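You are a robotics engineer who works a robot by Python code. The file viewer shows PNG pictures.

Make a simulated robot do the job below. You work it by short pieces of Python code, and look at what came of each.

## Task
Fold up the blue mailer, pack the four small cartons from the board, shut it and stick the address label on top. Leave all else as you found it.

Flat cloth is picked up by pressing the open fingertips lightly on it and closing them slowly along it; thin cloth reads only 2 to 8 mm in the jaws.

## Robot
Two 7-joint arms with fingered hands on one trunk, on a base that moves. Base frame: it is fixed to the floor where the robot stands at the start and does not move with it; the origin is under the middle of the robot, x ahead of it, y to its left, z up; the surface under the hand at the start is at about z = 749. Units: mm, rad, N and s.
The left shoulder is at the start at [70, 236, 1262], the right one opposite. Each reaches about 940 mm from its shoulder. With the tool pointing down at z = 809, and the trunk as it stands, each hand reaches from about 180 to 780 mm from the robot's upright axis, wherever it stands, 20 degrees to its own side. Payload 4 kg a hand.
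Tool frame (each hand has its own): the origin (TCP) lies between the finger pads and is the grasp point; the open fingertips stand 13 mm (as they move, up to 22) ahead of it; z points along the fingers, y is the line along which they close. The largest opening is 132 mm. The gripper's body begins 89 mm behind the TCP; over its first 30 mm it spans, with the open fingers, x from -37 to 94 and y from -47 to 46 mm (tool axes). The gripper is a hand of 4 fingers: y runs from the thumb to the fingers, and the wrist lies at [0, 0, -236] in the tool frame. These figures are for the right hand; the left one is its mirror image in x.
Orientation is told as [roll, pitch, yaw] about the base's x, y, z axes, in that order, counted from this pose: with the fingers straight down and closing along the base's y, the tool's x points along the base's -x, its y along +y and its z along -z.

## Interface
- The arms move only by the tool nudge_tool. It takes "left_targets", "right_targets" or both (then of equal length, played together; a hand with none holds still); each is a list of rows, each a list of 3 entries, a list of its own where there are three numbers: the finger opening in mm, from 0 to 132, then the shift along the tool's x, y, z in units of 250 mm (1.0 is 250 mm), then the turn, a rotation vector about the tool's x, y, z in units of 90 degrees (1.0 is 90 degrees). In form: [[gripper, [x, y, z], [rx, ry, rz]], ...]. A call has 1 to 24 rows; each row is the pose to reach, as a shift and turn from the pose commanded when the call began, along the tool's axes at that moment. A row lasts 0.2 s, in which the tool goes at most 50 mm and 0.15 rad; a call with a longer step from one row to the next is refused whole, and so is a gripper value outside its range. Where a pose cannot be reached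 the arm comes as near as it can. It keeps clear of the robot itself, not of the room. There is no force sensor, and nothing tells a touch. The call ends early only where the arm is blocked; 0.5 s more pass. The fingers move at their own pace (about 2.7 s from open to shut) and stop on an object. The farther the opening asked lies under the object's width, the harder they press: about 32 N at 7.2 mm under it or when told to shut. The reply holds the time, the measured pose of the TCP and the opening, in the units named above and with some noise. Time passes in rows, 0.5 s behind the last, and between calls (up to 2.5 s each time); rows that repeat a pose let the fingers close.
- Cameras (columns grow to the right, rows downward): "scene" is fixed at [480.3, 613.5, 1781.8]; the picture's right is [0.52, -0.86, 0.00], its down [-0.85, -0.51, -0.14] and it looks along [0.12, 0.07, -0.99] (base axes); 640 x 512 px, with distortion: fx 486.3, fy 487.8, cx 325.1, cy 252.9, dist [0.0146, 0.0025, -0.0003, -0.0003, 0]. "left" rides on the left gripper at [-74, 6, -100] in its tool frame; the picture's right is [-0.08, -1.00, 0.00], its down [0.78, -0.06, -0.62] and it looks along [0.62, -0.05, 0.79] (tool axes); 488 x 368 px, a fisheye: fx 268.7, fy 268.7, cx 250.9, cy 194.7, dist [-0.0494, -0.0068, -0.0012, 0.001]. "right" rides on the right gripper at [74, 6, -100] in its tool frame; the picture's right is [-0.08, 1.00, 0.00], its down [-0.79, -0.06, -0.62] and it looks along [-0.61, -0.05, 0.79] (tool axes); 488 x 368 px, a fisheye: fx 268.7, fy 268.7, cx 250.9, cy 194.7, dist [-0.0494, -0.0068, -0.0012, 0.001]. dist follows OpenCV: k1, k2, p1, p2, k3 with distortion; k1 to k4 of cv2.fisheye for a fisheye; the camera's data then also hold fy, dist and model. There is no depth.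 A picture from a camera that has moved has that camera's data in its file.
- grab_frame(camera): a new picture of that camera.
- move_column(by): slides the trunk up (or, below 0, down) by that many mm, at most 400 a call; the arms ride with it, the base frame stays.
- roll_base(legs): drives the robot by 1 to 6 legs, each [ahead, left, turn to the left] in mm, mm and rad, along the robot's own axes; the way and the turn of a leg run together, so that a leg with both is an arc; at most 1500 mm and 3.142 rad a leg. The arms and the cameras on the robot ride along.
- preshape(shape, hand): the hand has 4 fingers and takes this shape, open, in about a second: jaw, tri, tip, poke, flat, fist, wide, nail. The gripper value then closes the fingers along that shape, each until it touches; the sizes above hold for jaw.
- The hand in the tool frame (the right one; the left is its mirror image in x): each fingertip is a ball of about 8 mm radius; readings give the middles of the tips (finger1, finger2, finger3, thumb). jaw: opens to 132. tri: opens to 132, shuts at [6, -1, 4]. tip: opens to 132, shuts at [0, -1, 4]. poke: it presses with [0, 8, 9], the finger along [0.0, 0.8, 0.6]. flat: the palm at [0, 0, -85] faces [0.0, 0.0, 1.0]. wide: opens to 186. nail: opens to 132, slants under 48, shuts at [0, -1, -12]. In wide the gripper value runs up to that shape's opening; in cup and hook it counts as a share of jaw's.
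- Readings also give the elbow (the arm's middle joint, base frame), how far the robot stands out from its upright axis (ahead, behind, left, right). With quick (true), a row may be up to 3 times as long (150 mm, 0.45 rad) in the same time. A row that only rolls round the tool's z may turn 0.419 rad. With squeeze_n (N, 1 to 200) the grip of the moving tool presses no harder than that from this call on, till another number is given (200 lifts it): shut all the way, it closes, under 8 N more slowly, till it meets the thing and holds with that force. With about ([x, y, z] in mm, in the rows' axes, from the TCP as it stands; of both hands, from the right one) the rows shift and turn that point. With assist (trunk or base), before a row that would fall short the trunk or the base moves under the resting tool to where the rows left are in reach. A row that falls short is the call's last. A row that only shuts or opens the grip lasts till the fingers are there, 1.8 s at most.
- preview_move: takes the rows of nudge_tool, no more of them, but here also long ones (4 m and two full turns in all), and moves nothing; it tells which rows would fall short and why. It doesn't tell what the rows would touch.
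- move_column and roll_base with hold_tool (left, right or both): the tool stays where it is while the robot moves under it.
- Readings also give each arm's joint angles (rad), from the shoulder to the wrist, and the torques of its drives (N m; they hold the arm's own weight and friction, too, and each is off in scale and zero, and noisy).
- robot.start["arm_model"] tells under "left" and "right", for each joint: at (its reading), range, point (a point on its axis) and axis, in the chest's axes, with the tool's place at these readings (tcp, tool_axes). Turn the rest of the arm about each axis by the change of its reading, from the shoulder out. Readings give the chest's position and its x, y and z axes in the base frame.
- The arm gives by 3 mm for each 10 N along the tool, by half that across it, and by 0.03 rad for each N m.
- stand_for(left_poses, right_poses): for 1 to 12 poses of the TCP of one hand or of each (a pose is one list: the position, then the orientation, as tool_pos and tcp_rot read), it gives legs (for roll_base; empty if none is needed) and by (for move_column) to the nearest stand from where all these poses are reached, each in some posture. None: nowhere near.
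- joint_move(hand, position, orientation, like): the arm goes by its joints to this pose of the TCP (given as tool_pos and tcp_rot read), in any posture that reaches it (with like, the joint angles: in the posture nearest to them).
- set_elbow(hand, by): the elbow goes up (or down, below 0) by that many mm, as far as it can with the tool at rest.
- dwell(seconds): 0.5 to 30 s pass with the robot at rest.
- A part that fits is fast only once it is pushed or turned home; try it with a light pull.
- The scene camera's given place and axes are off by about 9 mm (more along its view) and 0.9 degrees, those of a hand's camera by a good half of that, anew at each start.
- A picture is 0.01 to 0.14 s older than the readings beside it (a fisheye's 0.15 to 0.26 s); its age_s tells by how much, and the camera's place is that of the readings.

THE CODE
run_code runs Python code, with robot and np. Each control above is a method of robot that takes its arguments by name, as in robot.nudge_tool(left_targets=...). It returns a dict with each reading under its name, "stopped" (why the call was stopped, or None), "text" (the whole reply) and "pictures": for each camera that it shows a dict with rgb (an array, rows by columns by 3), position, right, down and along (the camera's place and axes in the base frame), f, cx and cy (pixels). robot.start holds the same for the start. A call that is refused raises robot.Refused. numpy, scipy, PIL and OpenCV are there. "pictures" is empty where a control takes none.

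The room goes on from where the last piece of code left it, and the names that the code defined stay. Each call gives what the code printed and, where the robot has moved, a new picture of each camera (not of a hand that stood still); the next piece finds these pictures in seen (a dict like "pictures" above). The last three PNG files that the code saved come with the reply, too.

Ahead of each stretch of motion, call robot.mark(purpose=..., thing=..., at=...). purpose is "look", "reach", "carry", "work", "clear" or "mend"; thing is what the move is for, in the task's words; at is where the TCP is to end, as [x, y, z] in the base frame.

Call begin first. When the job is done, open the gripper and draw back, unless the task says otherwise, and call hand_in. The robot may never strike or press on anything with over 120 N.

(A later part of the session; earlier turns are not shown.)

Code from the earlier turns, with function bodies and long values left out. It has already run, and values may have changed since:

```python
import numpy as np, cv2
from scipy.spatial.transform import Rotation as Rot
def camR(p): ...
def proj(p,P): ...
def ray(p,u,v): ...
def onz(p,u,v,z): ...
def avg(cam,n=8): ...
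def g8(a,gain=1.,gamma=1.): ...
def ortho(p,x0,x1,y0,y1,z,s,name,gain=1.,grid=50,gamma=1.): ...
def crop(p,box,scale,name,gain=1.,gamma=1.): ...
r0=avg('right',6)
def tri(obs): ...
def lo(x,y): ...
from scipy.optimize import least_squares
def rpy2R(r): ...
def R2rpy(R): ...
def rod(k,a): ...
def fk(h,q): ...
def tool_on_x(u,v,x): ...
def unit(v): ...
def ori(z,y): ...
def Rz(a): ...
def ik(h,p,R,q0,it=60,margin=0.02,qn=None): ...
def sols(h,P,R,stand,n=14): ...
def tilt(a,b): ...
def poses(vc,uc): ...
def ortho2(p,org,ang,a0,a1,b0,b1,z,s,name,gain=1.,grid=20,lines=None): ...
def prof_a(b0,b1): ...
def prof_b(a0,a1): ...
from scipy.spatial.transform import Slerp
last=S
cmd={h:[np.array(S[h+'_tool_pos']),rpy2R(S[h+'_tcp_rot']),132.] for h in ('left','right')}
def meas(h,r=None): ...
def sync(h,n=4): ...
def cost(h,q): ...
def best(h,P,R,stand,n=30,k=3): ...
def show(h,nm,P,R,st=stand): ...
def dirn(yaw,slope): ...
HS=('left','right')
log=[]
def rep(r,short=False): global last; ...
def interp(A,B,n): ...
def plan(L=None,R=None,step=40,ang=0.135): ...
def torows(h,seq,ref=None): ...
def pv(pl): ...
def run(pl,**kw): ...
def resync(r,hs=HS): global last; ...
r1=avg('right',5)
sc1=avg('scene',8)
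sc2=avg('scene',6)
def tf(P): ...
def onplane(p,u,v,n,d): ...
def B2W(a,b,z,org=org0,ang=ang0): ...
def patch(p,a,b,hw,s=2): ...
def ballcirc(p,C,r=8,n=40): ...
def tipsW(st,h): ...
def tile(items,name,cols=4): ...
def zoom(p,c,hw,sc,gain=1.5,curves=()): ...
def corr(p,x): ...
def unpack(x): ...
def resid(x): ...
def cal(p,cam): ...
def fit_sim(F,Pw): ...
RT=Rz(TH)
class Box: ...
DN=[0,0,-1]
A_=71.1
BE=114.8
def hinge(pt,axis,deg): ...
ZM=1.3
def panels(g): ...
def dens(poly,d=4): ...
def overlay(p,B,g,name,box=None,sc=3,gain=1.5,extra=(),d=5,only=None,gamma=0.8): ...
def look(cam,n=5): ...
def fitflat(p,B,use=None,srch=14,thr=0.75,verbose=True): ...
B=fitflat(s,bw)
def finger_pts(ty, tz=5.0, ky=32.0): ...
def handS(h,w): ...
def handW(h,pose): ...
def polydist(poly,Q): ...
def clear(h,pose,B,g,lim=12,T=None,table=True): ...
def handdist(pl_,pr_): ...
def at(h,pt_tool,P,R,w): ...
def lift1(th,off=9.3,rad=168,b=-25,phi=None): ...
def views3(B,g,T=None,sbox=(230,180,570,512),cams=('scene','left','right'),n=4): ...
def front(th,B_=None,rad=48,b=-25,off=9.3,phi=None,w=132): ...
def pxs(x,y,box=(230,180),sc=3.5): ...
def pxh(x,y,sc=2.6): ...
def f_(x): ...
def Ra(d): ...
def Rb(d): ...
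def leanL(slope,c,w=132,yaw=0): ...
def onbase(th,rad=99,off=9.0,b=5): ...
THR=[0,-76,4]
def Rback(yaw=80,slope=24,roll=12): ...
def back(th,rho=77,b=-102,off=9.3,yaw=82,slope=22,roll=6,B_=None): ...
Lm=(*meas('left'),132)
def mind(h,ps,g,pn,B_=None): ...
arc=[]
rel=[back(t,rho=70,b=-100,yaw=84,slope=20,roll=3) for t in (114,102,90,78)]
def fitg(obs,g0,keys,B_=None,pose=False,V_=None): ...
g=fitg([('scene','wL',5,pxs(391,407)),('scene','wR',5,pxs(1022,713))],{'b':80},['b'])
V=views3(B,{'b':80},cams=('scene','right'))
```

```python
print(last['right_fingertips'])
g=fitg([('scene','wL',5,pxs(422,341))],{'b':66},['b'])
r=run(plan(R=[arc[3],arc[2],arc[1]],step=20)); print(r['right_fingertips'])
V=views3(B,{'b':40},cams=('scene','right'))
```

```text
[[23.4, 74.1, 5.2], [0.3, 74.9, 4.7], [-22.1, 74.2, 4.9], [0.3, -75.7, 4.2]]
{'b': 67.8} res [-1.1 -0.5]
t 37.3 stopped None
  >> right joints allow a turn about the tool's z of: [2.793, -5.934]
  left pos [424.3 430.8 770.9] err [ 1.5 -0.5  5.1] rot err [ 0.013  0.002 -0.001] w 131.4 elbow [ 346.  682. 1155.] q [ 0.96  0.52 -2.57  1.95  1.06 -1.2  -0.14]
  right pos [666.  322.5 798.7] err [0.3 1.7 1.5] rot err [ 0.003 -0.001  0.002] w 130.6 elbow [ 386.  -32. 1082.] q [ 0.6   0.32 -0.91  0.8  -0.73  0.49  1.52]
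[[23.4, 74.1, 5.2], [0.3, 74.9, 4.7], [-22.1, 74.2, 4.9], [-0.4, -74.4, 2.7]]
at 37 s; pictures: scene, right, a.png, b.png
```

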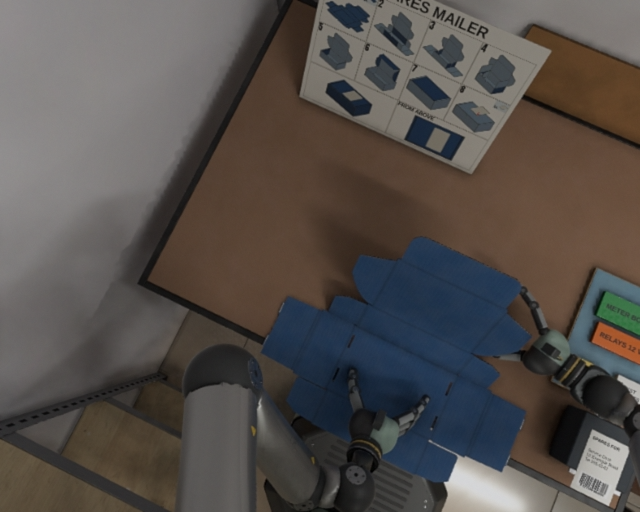

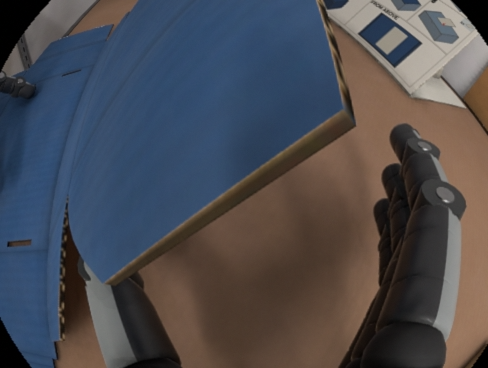

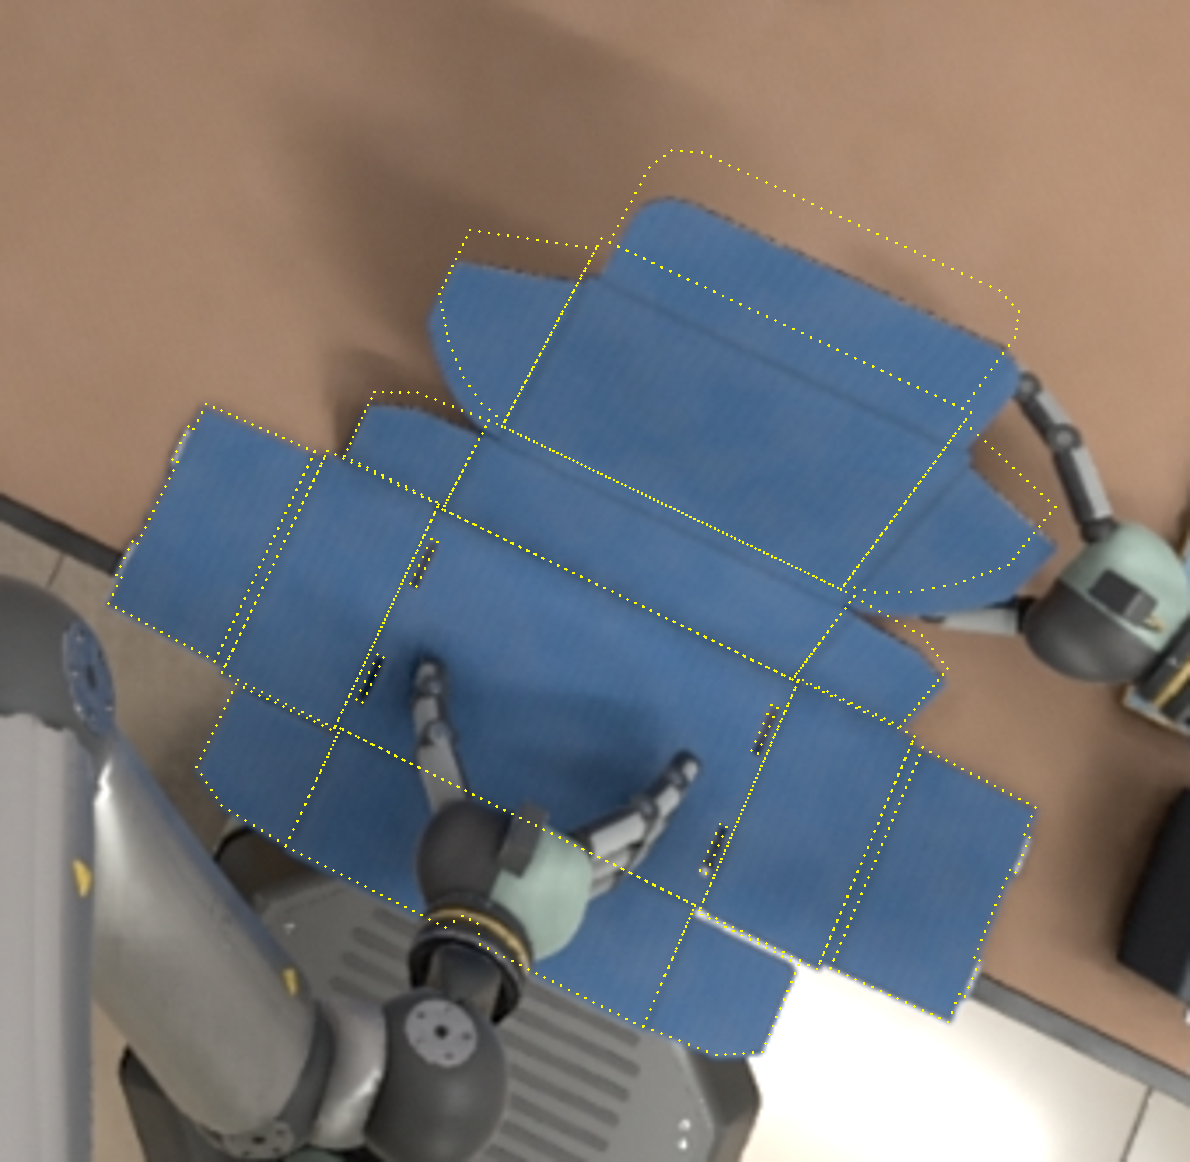

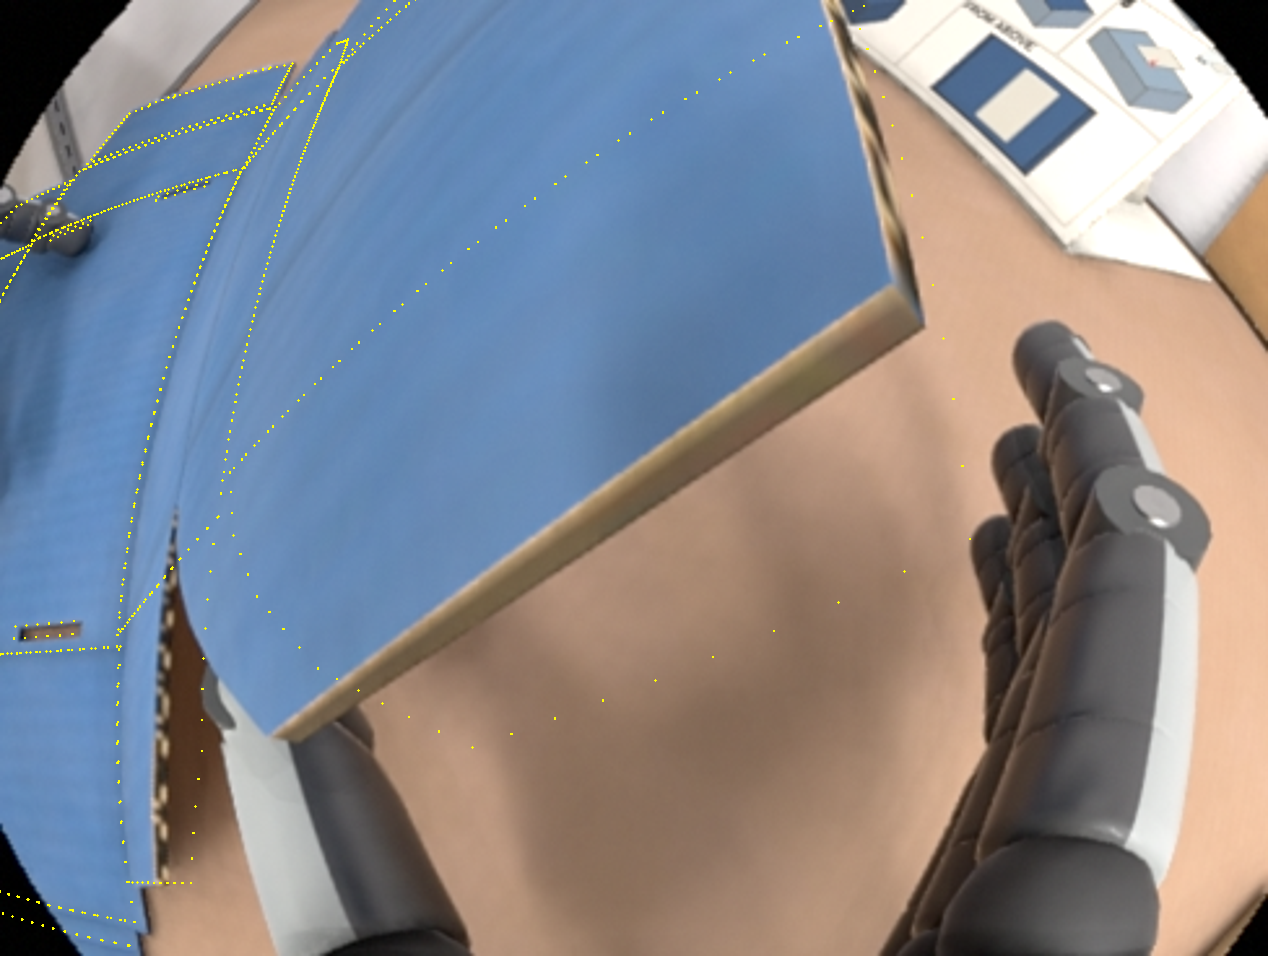

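```python
g=fitg([('scene','wL',5,pxs(458,262)),('scene','wR',5,pxs(1055,546))],{'b':50},['b'])
print(clear('right',(*meas('right'),132),B,g,lim=20))
print(log[-1]['text'])
```

```text
{'b': 49.8} res [-0.8 -0.4  0.5  0. ]
cam/wR:4 th/ebR:12 th/wR:14 palm/wR:15 th/b:18
time_s: 37.3
left_tool_pos: [424.3, 430.8, 770.9]
left_tcp_rot: [0.115, 0.694, -2.982]
left_width: 131.4
left_shape: jaw
left_fingertips: [[-23.3, 74.6, 4.9], [-0.1, 74.0, 5.7], [22.9, 74.5, 5.9], [0.5, -76.2, 3.6]]
left_joint angles: [0.955, 0.515, -2.566, 1.946, 1.063, -1.197, -0.143]
left_joint torques: [6.07, 2.04, -0.68, 3.53, -1.28, 0.01, 0.28]
left_elbow: [345.8, 681.7, 1155.1]
right_tool_pos: [666.0, 322.5, 798.7]
right_tcp_rot: [0.517, 1.17, -1.201]
right_width: 130.6
right_shape: jaw
right_fingertips: [[23.4, 74.1, 5.2], [0.3, 74.9, 4.7], [-22.1, 74.2, 4.9], [-0.4, -74.4, 2.7]]
right_joint angles: [0.595, 0.325, -0.908, 0.798, -0.73, 0.494, 1.524]
right_joint torques: [15.55, 1.95, 3.77, 7.45, 0.56, 0.94, 0.38]
right_elbow: [386.3, -32.5, 1082.4]
right joints allow a turn about the tool's z of: [2.793, -5.934]
trunk travel left (down, up): [-832.0, 108.0]
robot x, y, heading: [74.8, 265.5, 0.103]
stands out: [678.0, 288.0, 472.0, 404.0]
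chest position: [80.2, 261.2, 1353.3]
chest axes: [[0.995, 0.1001, -0.0016], [-0.1001, 0.995, 0.0001], [0.0016, 0.0001, 1.0]]
at 37 s; pictures: none, as the robot has not moved
```

```python
G={'b':49.8}
def ear_pt(wall,side,thw,eps,rho=38,d=50,off=9.3):
    sa=1 if wall=='b' else -1; sb=1 if side=='L' else -1; t,e=np.radians(thw),np.radians(eps)
    w=np.array([sa*np.cos(t),0,np.sin(t)]); n=np.array([-sa*np.sin(t),0,np.cos(t)]); o=np.array([0,sb,0.])
    return np.array([sa*A_,sb*BE,ZM])+rho*w+d*(np.cos(e)*o+np.sin(e)*n)-off*(-np.sin(e)*o+np.cos(e)*n)
def camup(h,yaw,slope,roll=0,B_=None):
    # camera on top; yaw counted toward the hand's inner side; roll>0 lifts the finger side
    B_=B_ or B; z=dirn(yaw,slope); y=np.cross(z,[0,0,1.]); R=ori(z,y)@Rz(np.radians(-roll))
    if h=='left': M=np.diag([1,-1,1.]); R=M@R@np.diag([-1,1,1.])
    return B_.R@R
def ebR(eps,yaw,slope,roll=4): return at('right',THR,B.p(ear_pt('b','R',G['b'],eps)),camup('right',yaw,slope,roll),132)
seq=[(-14,72,22,8),(0,72,22,6),(20,70,22,4),(40,68,23,2),(60,65,24,0),(80,62,26,0),(100,58,28,0),(118,55,30,0)]
path=[ebR(*s) for s in seq]
print(B.inv(meas('right')[0]+meas('right')[1]@THR).round())
for s,ps in zip(seq,path): print(s,B.inv(ps[0]+ps[1]@THR).round(),clear('right',ps,B,{**G,'ebR':max(s[0],0)},lim=12),handdist(Lm,ps))
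```

```text
[ 140. -106.   33.]
(-14, 72, 22, 8) [ 112. -161.   17.] th/ebR:3 f3tip/table:7 f3/table:9 thtip/table:9 th/table:11 thtip/ebR:12 ('f3tip', 'thtip', 129)
(0, 72, 22, 6) [ 103. -165.   24.] th/ebR:-6 thtip/ebR:-0 f3tip/table:9 f3/table:11 ('f3tip', 'thtip', 123)
(20, 70, 22, 4) [  89. -165.   36.] th/ebR:-0 thtip/ebR:-0 ('f3tip', 'thtip', 113)
(40, 68, 23, 2) [  77. -159.   46.] thtip/ebR:-0 th/ebR:2 ('f3tip', 'thtip', 100)
(60, 65, 24, 0) [  66. -148.   55.] thtip/ebR:0 th/ebR:4 ('f3tip', 'thtip', 86)
(80, 62, 26, 0) [  59. -133.   61.] thtip/ebR:-0 th/ebR:6 ('f3tip', 'thtip', 71)
(100, 58, 28, 0) [  57. -115.   63.] thtip/ebR:0 th/ebR:6 ('f3tip', 'thtip', 59)
(118, 55, 30, 0) [  59. -100.   62.] thtip/ebR:-0 th/ebR:7 ('f3tip', 'thtip', 51)
at 37 s; pictures: none, as the robot has not moved
```

```python
p0=at('right',THR,B.p(128,-150,22),camup('right',73,21,7),132)
print(clear('right',p0,B,G,lim=10))
robot.mark(purpose='work',thing='blue mailer (right back ear)',at=path[-1][0].round().tolist())
out=at('right',THR,B.p(35,-175,85),camup('right',45,28,0),132)
mid=at('right',THR,B.p(52,-135,70),camup('right',52,30,0),132)
pl=plan(R=[p0]+path+[path[-1],mid,out],step=[25]+[20]*len(path)+[20,22,30]); pv(pl)
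r=run(pl)
V=views3(B,{**G,'ebR':55},cams=('scene','right'))
```

```text
f3tip/table:9
17 rows; every row is in reach
right fingertips at the last pose, as now bent (base frame): [[617.0, 171.0, 855.0], [610.0, 163.0, 835.0], [603.0, 154.0, 815.0], [495.0, 257.0, 836.0]]
t 41.3 stopped None
  >> right joints allow a turn about the tool's z of: [1.571, -5.411]
  left pos [424.2 430.5 771.3] err [ 1.4 -0.8  5.5] rot err [ 0.01   0.    -0.001] w 131.6 elbow [ 347.  682. 1153.] q [ 0.96  0.52 -2.56  1.95  1.06 -1.2  -0.14]
  right pos [550.4 207.1 837.9] err [0.  1.9 1.7] rot err [-0.001  0.     0.006] w 131.5 elbow [ 153. -165. 1071.] q [-0.22  0.64 -0.47  1.85 -0.29 -0.15  1.96]
at 41 s; pictures: scene, right, a.png, b.png
```

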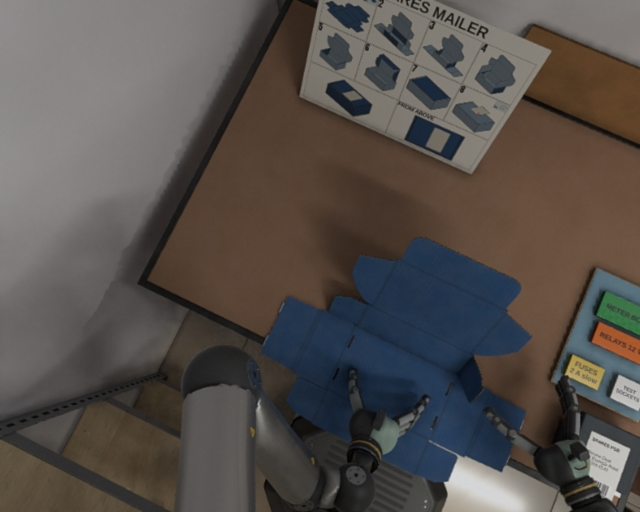

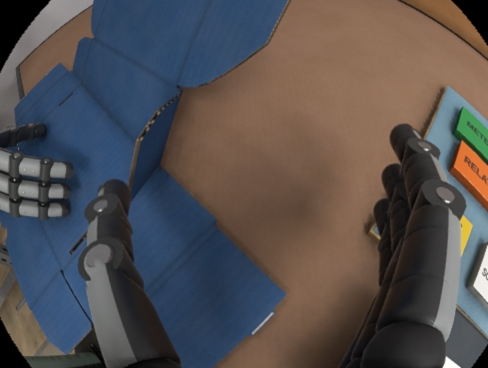

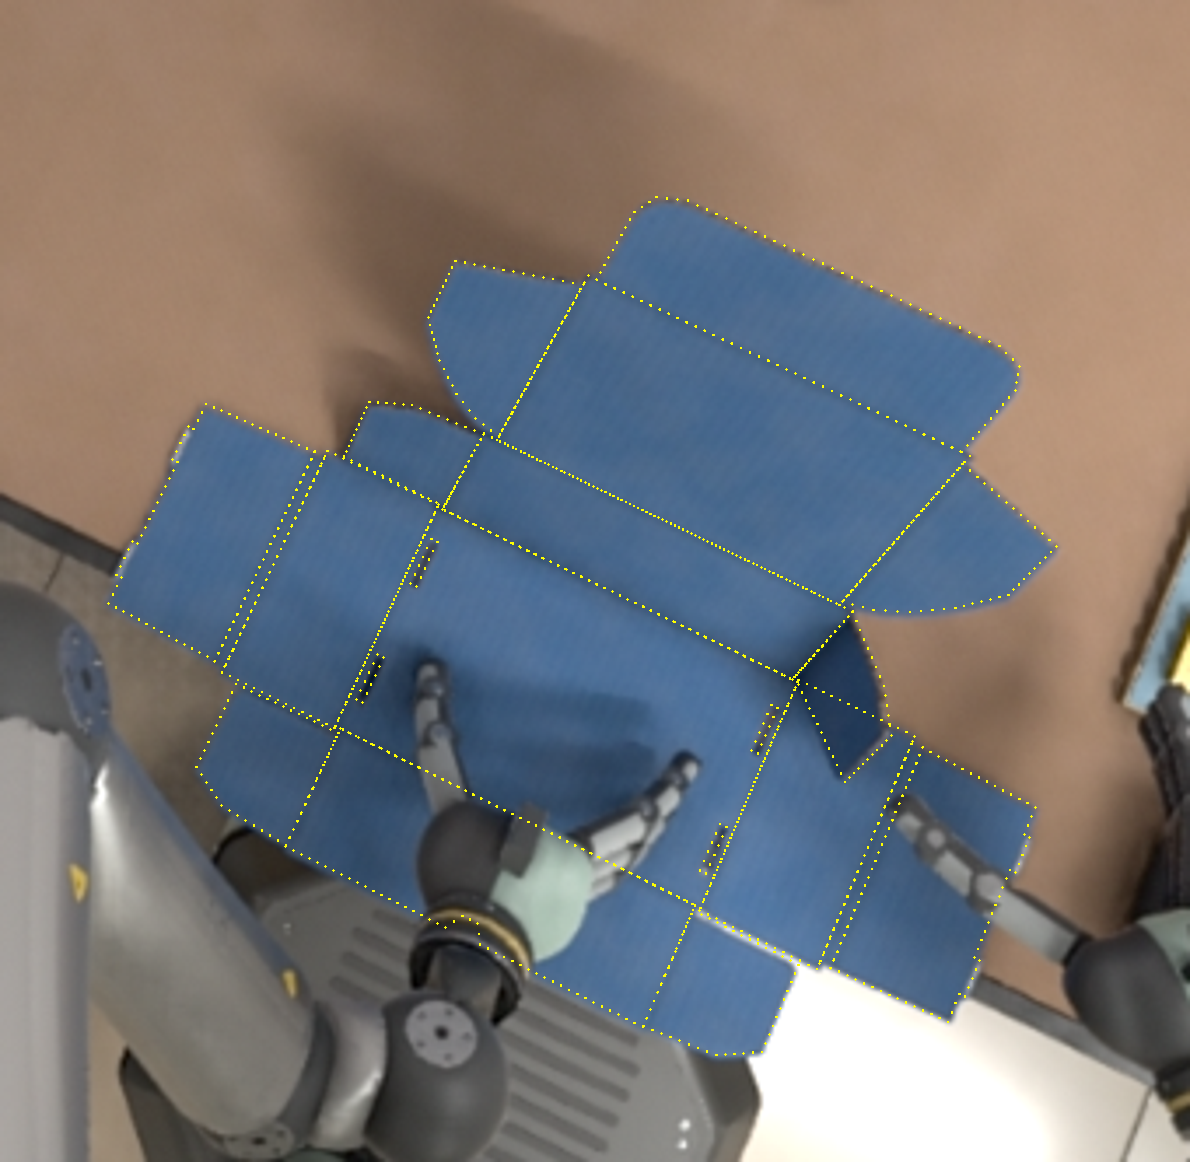

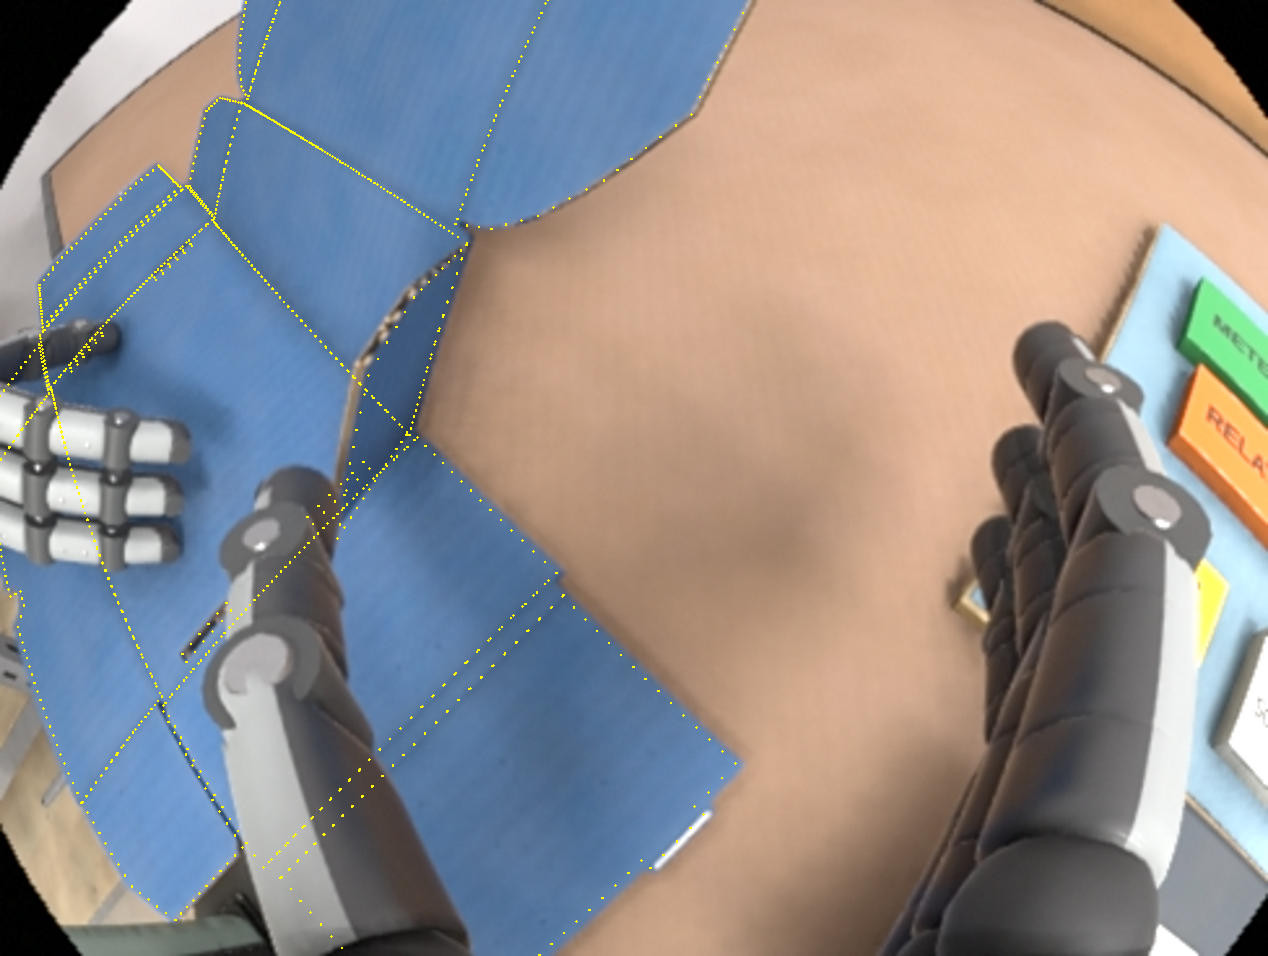

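```python
G['ebR']=57
r0c,r1c,s1c=cal(r0,'r'),cal(r1,'r'),cal(sc1,'s'); s2c=cal(sc2,'s')
crop(r1c,(130,60,330,300),5,'a.png',gain=1.2)
crop(s2c,(540,255,640,512),5,'b.png',gain=1.9)
crop(r0c,(100,90,340,340),5,'c.png',gain=1.2)
```

```text
at 41 s; pictures: a.png, b.png, c.png
```

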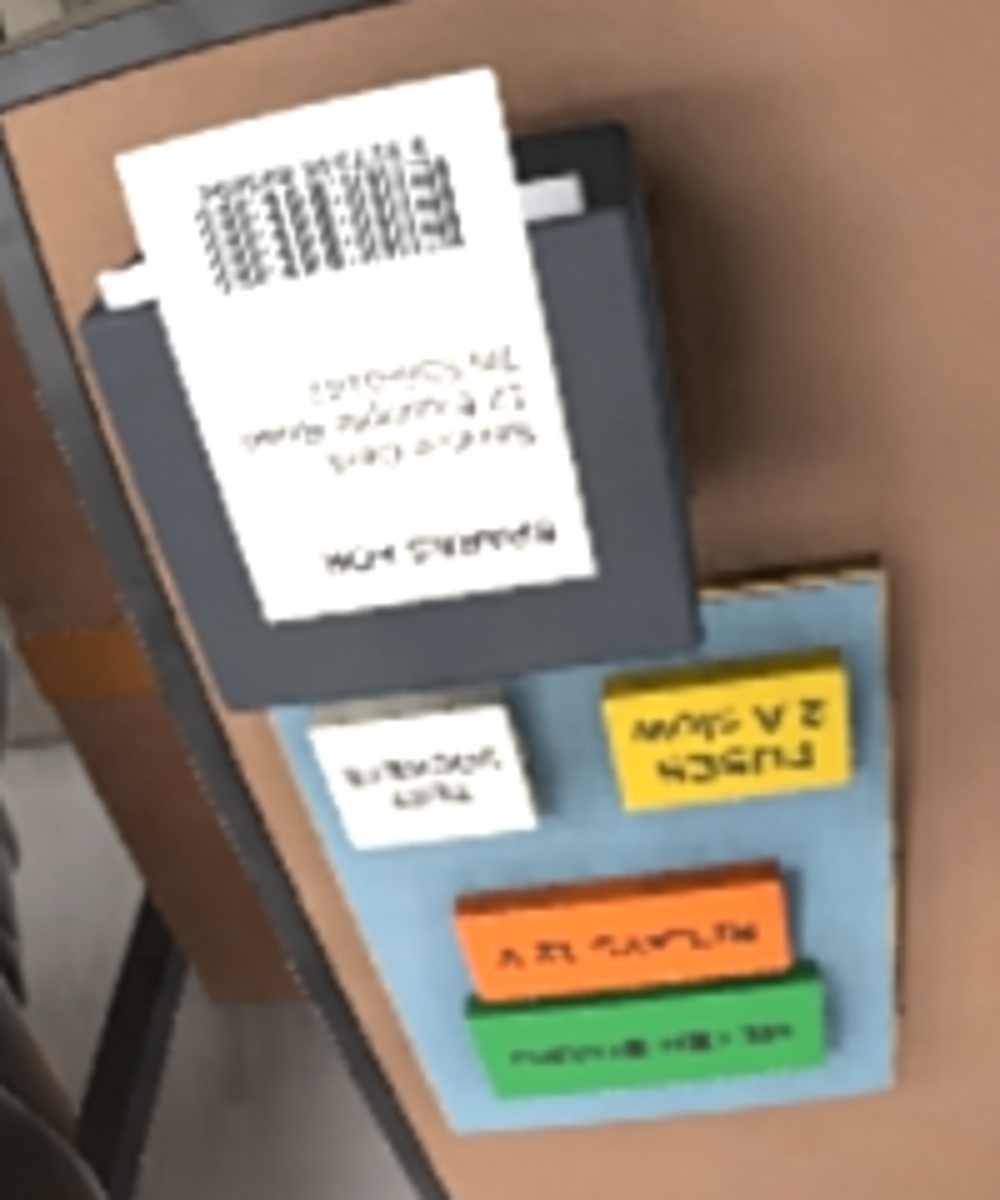

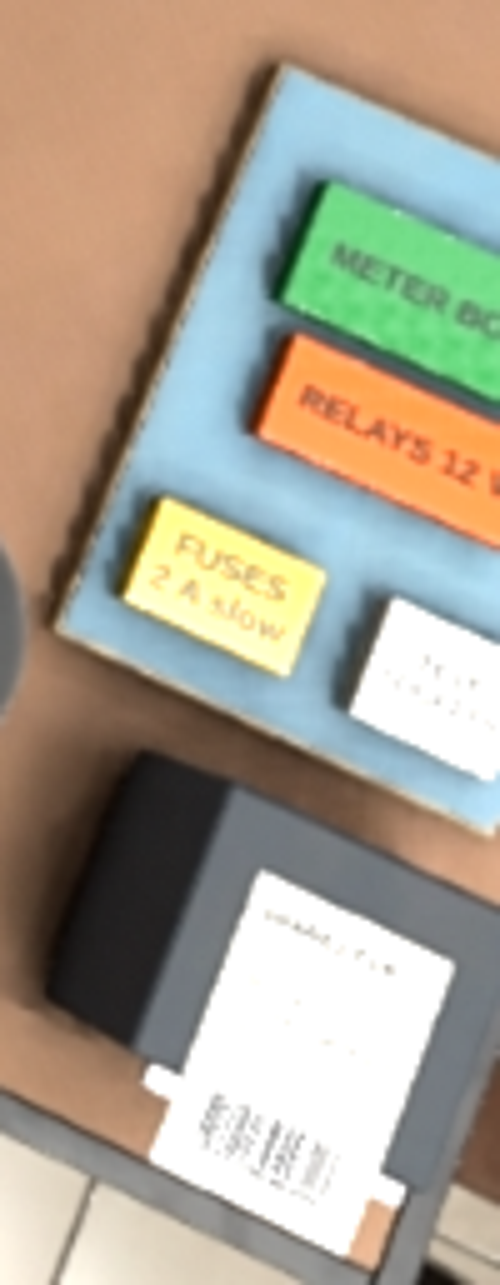

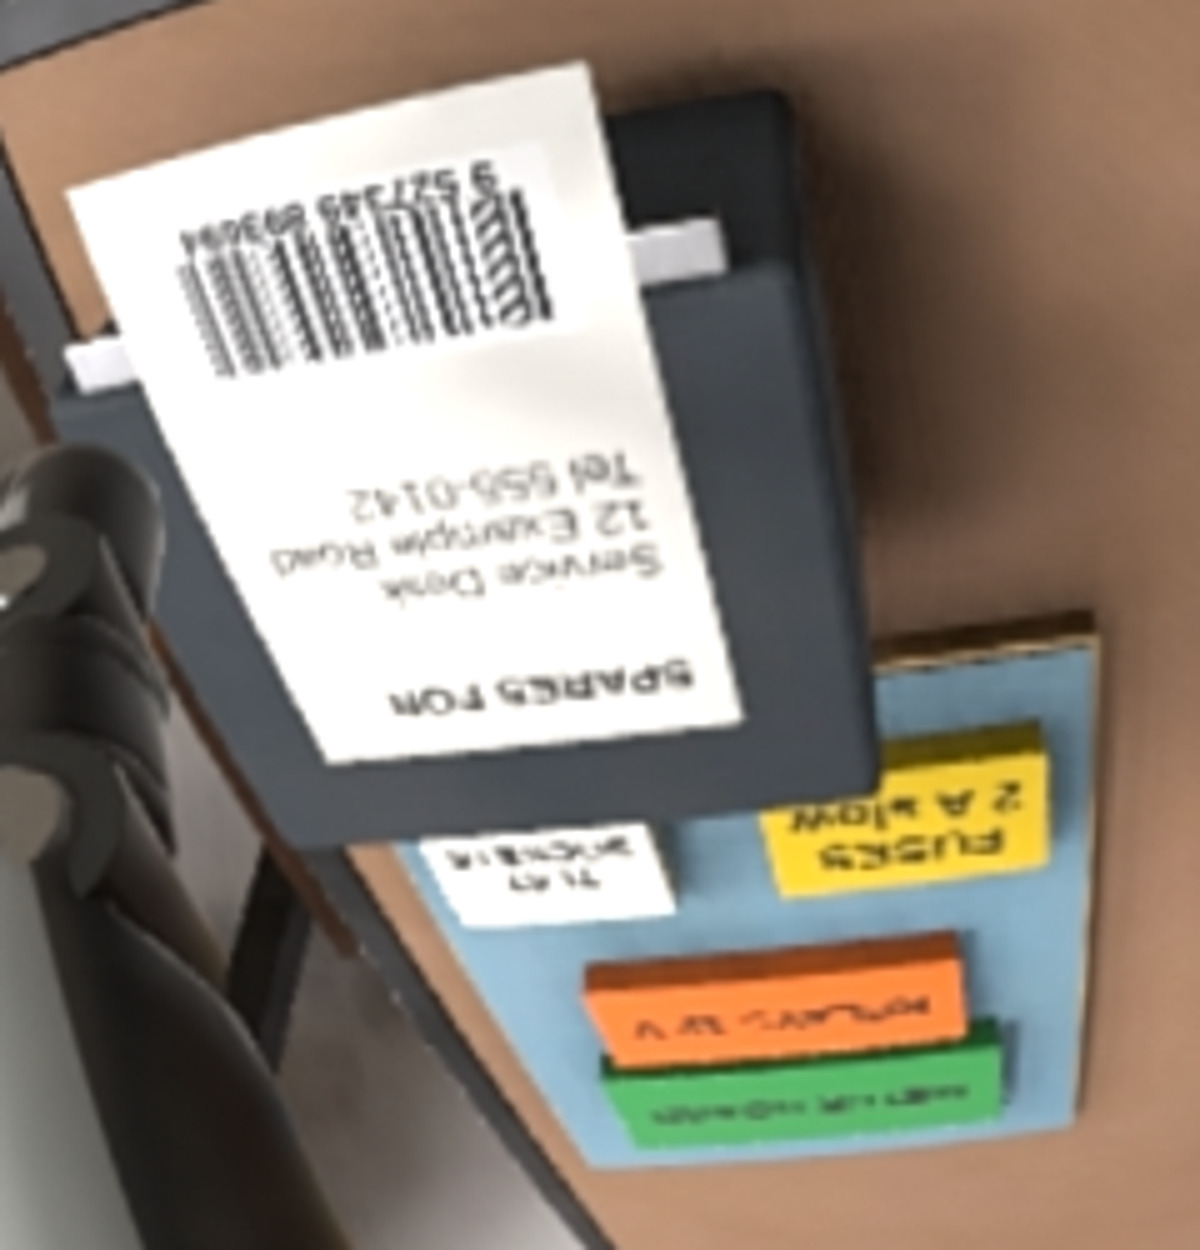

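```python
A1=lambda x,y:(r1c,pxs(x,y,(130,60),5)); S2=lambda x,y:(s2c,pxs(x,y,(540,255),5)); A0=lambda x,y:(r0c,pxs(x,y,(100,90),5))
pts={'lab far L':[A1(597,574),S2(260,868),A0(745,719)],'lab far R':[A1(272,624),S2(456,965),A0(328,765)],'lab near L':[A1(493,67),S2(148,1155),A0(585,61)],'lab near R':[A1(115,156),S2(349,1260),A0(66,191)],
'bar L':[A1(580,178),S2(141,1083),A0(718,220)],'disp far L':[A1(703,645),S2(233,785),A0(880,787)],'disp near L':[A1(630,210),S2(133,1052),A0(795,262)],
'Y fl':[A1(852,782),S2(163,496),A0(1047,864)],'Y fr':[A1(626,812),S2(326,571),A0(782,898)],'Y nl':[A1(847,667),S2(127,597),A0(1047,752)],'Y nr':[A1(605,699),S2(289,677)],
'W fl':[A1(537,828),S2(394,597),A0(676,912)],'W nl':[A1(503,703),S2(351,709)],'W nr':[A1(310,728),S2(490,779)],'W fr':[A1(355,849),A0(464,928)],
'O fl':[A1(792,970),S2(297,332),A0(970,1036)],'O nl':[A1(782,878),S2(259,435),A0(963,958)],'O nr':[A1(456,913),A0(586,992)],
'G fl':[A1(826,1062),S2(330,181),A0(1000,1115)],'G nl':[A1(821,979),S2(285,306),A0(1000,1043)],'G fr':[A1(498,1099),A0(636,1149)],
'brd nl':[A1(884,574),S2(60,626),A0(1096,640)],'brd fl':[A1(892,1086),S2(287,66),A0(1075,1125)]}
OBJ={}
for k,o in pts.items():
    X,e=tri(o); OBJ[k]=X; print(k,tf(X),np.round(np.abs(e).max(),1))
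```

```text
lab far L [570.   20.8 824.8] 0.7
lab far R [568.7 -54.6 828.1] 0.7
lab near L [456.2  19.4 820.5] 1.2
lab near R [454.9 -54.7 828.2] 1.1
bar L [479.6  32.4 824.4] 1.2
disp far L [593.6  41.2 823.9] 0.8
disp near L [487.7  40.6 825.1] 0.9
Y fl [690.6  79.6 773.8] 0.7
Y fr [691.   10.  774.1] 0.7
Y nl [646.3  79.4 774.1] 0.2
Y nr [645.2  10.1 775.4] 0.2
W fl [693.2 -18.3 774. ] 0.8
W nl [644.9 -19.4 771.3] 0.5
W nr [643.1 -77.3 773.6] 0.8
W fr [697.2 -80.  771.8] 0.3
O fl [775.1  55.8 775.4] 0.6
O nl [729.3  55.1 774.7] 0.5
O nr [728.5 -53.  775. ] 0.5
G fl [838.9  65.1 773.2] 0.2
G nl [782.4  65.1 775.6] 0.4
G fr [842.7 -64.9 772.7] 0.2
brd nl [625.2  93.3 760.6] 0.2
brd fl [879.5  93.6 762.4] 0.6
at 41 s; pictures: none, as the robot has not moved
```

```python
OBS={'disp':([478,-78,749],[596,43,828]),'label':([453,-57,815],[480,22,830]),'board':([623,-100,749],[882,95,776])}
def obsd(h,ps,lim=25):
    n,C,r_=handW(h,ps); Ct=C@RT; out=[]
    for k,(lo,hi) in OBS.items():
        d=np.linalg.norm(np.maximum(0,np.maximum(np.array(lo)-Ct,Ct-np.array(hi))),axis=1)-r_
        if d.min()<lim: out.append('%s/%s:%.0f'%(n[d.argmin()],k,d.min()))
    return ' '.join(out)
def check(pl,g,lim=10,B_=None,hs=None):
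    n=len(next(iter(pl.values())))
    for i in range(n):
        gi=g(i) if callable(g) else g; s=[]
        P={h:(pl[h][i] if h in pl else (*meas(h),last[h+'_width'])) for h in HS}
        for h in (hs or pl):
            c=clear(h,P[h],B_ or B,gi,lim=lim); o=obsd(h,P[h])
            if c or o: s.append(h[0].upper()+': '+' '.join(c.split()[:4])+' '+o)
        hd=handdist(P['left'],P['right'])
        if hd[2]<30: s.append(str(hd))
        if s: print(i,' | '.join(s))
RLv=B.ori(DN,[0,-1,0])
sl=Slerp([0,1],Rot.from_matrix([cmd['left'][1],RLv]))
Lp=[(cmd['left'][0]+[0,2,16],sl(0.1).as_matrix(),128),(B.p(5,18,38),sl(0.55).as_matrix(),122),(B.p(30,30,28),RLv,120),(B.p(30,30,10),RLv,120)]
def frontT(th,rad=50,b=-72,off=9.3):
    t=np.radians(th); c=np.array([-A_,b,ZM])+rad*np.array([-np.cos(t),0,np.sin(t)])+off*np.array([-np.sin(t),0,-np.cos(t)])
    return at('right',THR,B.p(c),camup('right',np.interp(th,[0,90],[8,15]),np.interp(th,[0,60,145],[12,20,32]),np.interp(th,[60,145],[0,7])),132)
Rp=[at('right',THR,B.p(-60,-150,85),camup('right',32,24,0),132),at('right',THR,B.p(-165,-105,45),camup('right',16,16,0),132),at('right',THR,B.p(-172,-80,-18),camup('right',8,12,0),132),frontT(-14)]
pl=plan(L=Lp,R=Rp,step=[36,36,30,20]); check(pl,G,lim=14); pv(pl)
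```

```text
0 L: f1tip/base:-1 thtip/base:-1 f1tip/table:2 thtip/table:2  | R:  f3/disp:24
1 L: f1tip/base:3 thtip/base:4 f1tip/table:6 thtip/table:6 
2 L: f1tip/base:7 thtip/base:8 f1tip/table:10 thtip/table:10 
3 L: f1tip/base:11 thtip/base:12 f1tip/table:14 
4 L: f1tip/base:13 
10 L: f1tip/base:12 f2tip/base:12 f3tip/base:12 thtip/base:13 
11 L: f1tip/base:6 f2tip/base:6 f3tip/base:6 thtip/base:7  | R: thtip/f:12 th/f:14 
12 L: f1tip/base:0 f2tip/base:0 f3tip/base:0 thtip/base:1  | R: th/f:8 thtip/f:11 
13 L: f1tip/base:-6 f2tip/base:-6 f3tip/base:-6 thtip/base:-5  | R: th/f:4 thtip/f:12 f1tip/iR:14 
14 rows; right hand would fall short: row 8, 9, 10, 11, 12, 13, 14 (row 8: the arm would meet the robot's body; short by 27.0 mm and 0.07 rad; no clear posture reaches the last pose from here; it does with the base 0.0 mm ahead and 100.0 to the left; it does with the tool turned by [0.052, 0.017, 0.262] rad about the base axes; with assist the robot looks for a place from which the rows are in reach)
left fingertips at the last pose, as now bent (base frame): [[456.0, 386.0, 752.0], [479.0, 387.0, 753.0], [502.0, 389.0, 752.0], [466.0, 536.0, 754.0]]
right fingertips at the last pose, as now bent (base frame): [[374.0, 203.0, 753.0], [369.0, 201.0, 730.0], [364.0, 200.0, 708.0], [333.0, 347.0, 731.0]]
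at 41 s; pictures: scene
```

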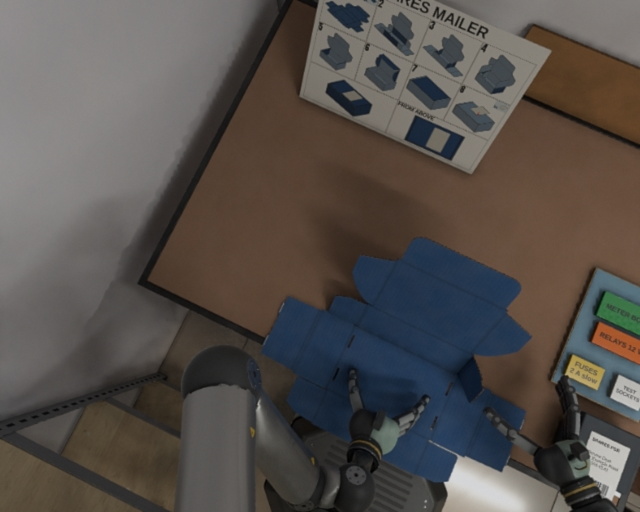

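```python
def frontP(th,b=-62,rad=50): return front(th,b=b,rad=rad,phi=np.interp(th,[0,40,145],[10,18,50]))
Rs=frontP(-14); sl=Slerp([0,1],Rot.from_matrix([cmd['right'][1],Rs[1]]))
Rp=[(B.p(-40,-215,80),sl(0.2).as_matrix(),132),(B.p(-185,-150,20),sl(0.55).as_matrix(),132),(B.p(-200,-85,-88),sl(0.92).as_matrix(),132),Rs]
pl=plan(L=Lp,R=Rp,step=[36,40,40,20]); check(pl,G,lim=14); pv(pl)
ths=[0,12,25,38,51,64,77,90,103,116,128,138,145]
Lh=Lp[-1]
for t in ths: ps=frontP(t); print(t,clear('right',ps,B,{**G,'f':t},lim=4),handdist(Lh,ps))
print(clear('left',Lh,B,{**G,'f':147},lim=15))
```

```text
0 L: f1tip/base:-1 thtip/base:-1 f1tip/table:2 thtip/table:2 
1 L: f1tip/base:3 thtip/base:4 f1tip/table:6 thtip/table:6 
2 L: f1tip/base:7 thtip/base:8 f1tip/table:10 thtip/table:10 
3 L: f1tip/base:11 thtip/base:12 f1tip/table:14 
4 L: f1tip/base:12 thtip/base:14 
5 L: f1tip/base:14  | R: thtip/efR:8 th/efR:13 
11 R: f3tip/efR:4 f3/efR:7 f3tip/f:13 
12 L: f1tip/base:14  | R: f3tip/f:2 f3tip/efR:2 f3/f:7 f3/efR:8 
13 L: f1tip/base:12 f2tip/base:12 f3tip/base:12 thtip/base:13 
14 L: f1tip/base:8 f2tip/base:8 f3tip/base:8 thtip/base:9  | R: f3tip/f:13 
15 L: f1tip/base:3 f2tip/base:3 f3tip/base:3 thtip/base:4  | R: f3/f:12 f3tip/f:12 f2tip/f:13 
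16 L: f1tip/base:-1 f2tip/base:-1 f3tip/base:-1 thtip/base:-0  | R: f2tip/f:11 f2/f:12 f3/f:12 f3tip/f:12 
17 L: f1tip/base:-6 f2tip/base:-6 f3tip/base:-6 thtip/base:-5  | R: f2tip/f:12 f3tip/f:12 f2/f:12 f3/f:12 
18 rows; every row is in reach
left fingertips at the last pose, as now bent (base frame): [[456.0, 386.0, 752.0], [479.0, 387.0, 753.0], [502.0, 389.0, 752.0], [466.0, 536.0, 754.0]]
right fingertips at the last pose, as now bent (base frame): [[298.0, 387.0, 730.0], [315.0, 372.0, 730.0], [333.0, 357.0, 730.0], [298.0, 351.0, 583.0]]
0 f2tip/f:0 f3tip/f:0 f2/f:0 f3/f:0 f1tip/f:3 ('f1tip', 'f3tip', 115)
12 f3tip/f:0 f3/f:1 f2tip/f:3 ('f1tip', 'f3tip', 115)
25 f3tip/f:-0 f3/f:2 ('f1', 'f3tip', 113)
38 f3tip/f:-0 f3/f:2 ('f1', 'f3tip', 109)
51 f3tip/f:-0 f3/f:3 ('f1', 'f3tip', 103)
64 f3tip/f:-0 f3/f:4 ('f1', 'f3tip', 95)
77 f3tip/f:-0 ('f1', 'f3tip', 85)
90 f3tip/f:-0 ('f1', 'f3tip', 75)
103 f3tip/f:-0 ('f1', 'f3tip', 64)
116 f3tip/f:-0 ('f1', 'f3tip', 53)
128 f3tip/f:-0 ('f1', 'f3tip', 45)
138 f3tip/f:0 ('f1', 'f3tip', 38)
145 f3tip/f:-0 ('f1', 'f3tip', 34)
f1tip/base:-6 f2tip/base:-6 f3tip/base:-6 thtip/base:-5 f1tip/table:-3 f2tip/table:-3 f3tip/table:-3
at 41 s; pictures: scene
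```

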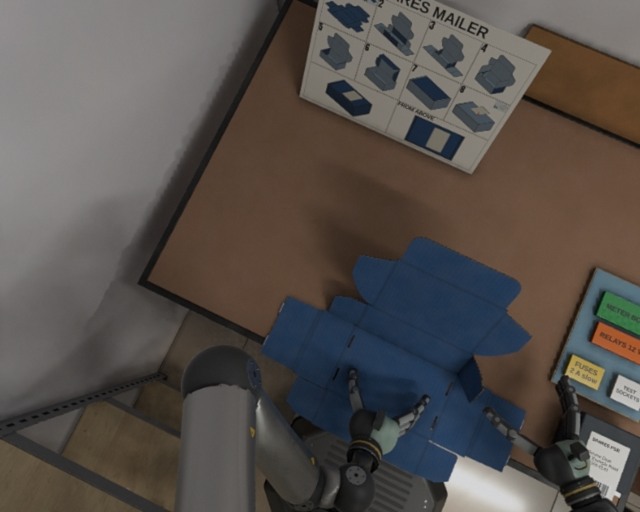

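```python
Rp=[(B.p(-45,-220,88),sl(0.2).as_matrix(),132),(B.p(-205,-175,20),sl(0.55).as_matrix(),132),(B.p(-205,-105,-98),sl(0.9).as_matrix(),132),Rs]
pl=plan(L=Lp,R=Rp,step=[36,44,44,25]); check(pl,G,lim=12,hs=['right'])
n=len(pl['left']); t=robot.preview_move(**{h+'_targets':torows(h,s) for h,s in pl.items()})['text']; print(t)
if 'every row' in t:
    robot.mark(purpose='reach',thing='blue mailer (front wall)',at=Rs[0].round().tolist())
    r=run(pl); V=views3(B,G,cams=('scene','left'))
```

```text
11 R: f3tip/efR:9 
17 R: f2tip/f:12 f3tip/f:12 f2/f:12 f3/f:12 
every row is in reach
left fingertips at the last pose, as now bent (base frame): [[456.0, 386.0, 752.0], [479.0, 387.0, 753.0], [502.0, 389.0, 752.0], [466.0, 536.0, 754.0]]
right fingertips at the last pose, as now bent (base frame): [[298.0, 387.0, 730.0], [315.0, 372.0, 730.0], [333.0, 357.0, 730.0], [298.0, 351.0, 583.0]]
t 46.2 stopped None
  >> left joints allow a turn about the tool's z of: [4.363, -2.269]
  >> right joints allow a turn about the tool's z of: [4.189, -2.443]
  left pos [472.8 460.8 764.6] err [1.2 0.3 5.3] rot err [-0.009  0.005 -0.004] w 120.9 elbow [ 329.  697. 1150.] q [ 0.81  0.61 -1.4   1.63 -1.28 -0.61  0.86]
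  right pos [302.9 359.  657.5] err [-0.9  1.8  0. ] rot err [-0.001  0.001 -0.004] w 131.5 elbow [  99.   20. 1013.] q [-0.26  0.09 -1.02  0.79  0.39  0.82  0.16]
at 46 s; pictures: scene, right, left, a.png, b.png
```

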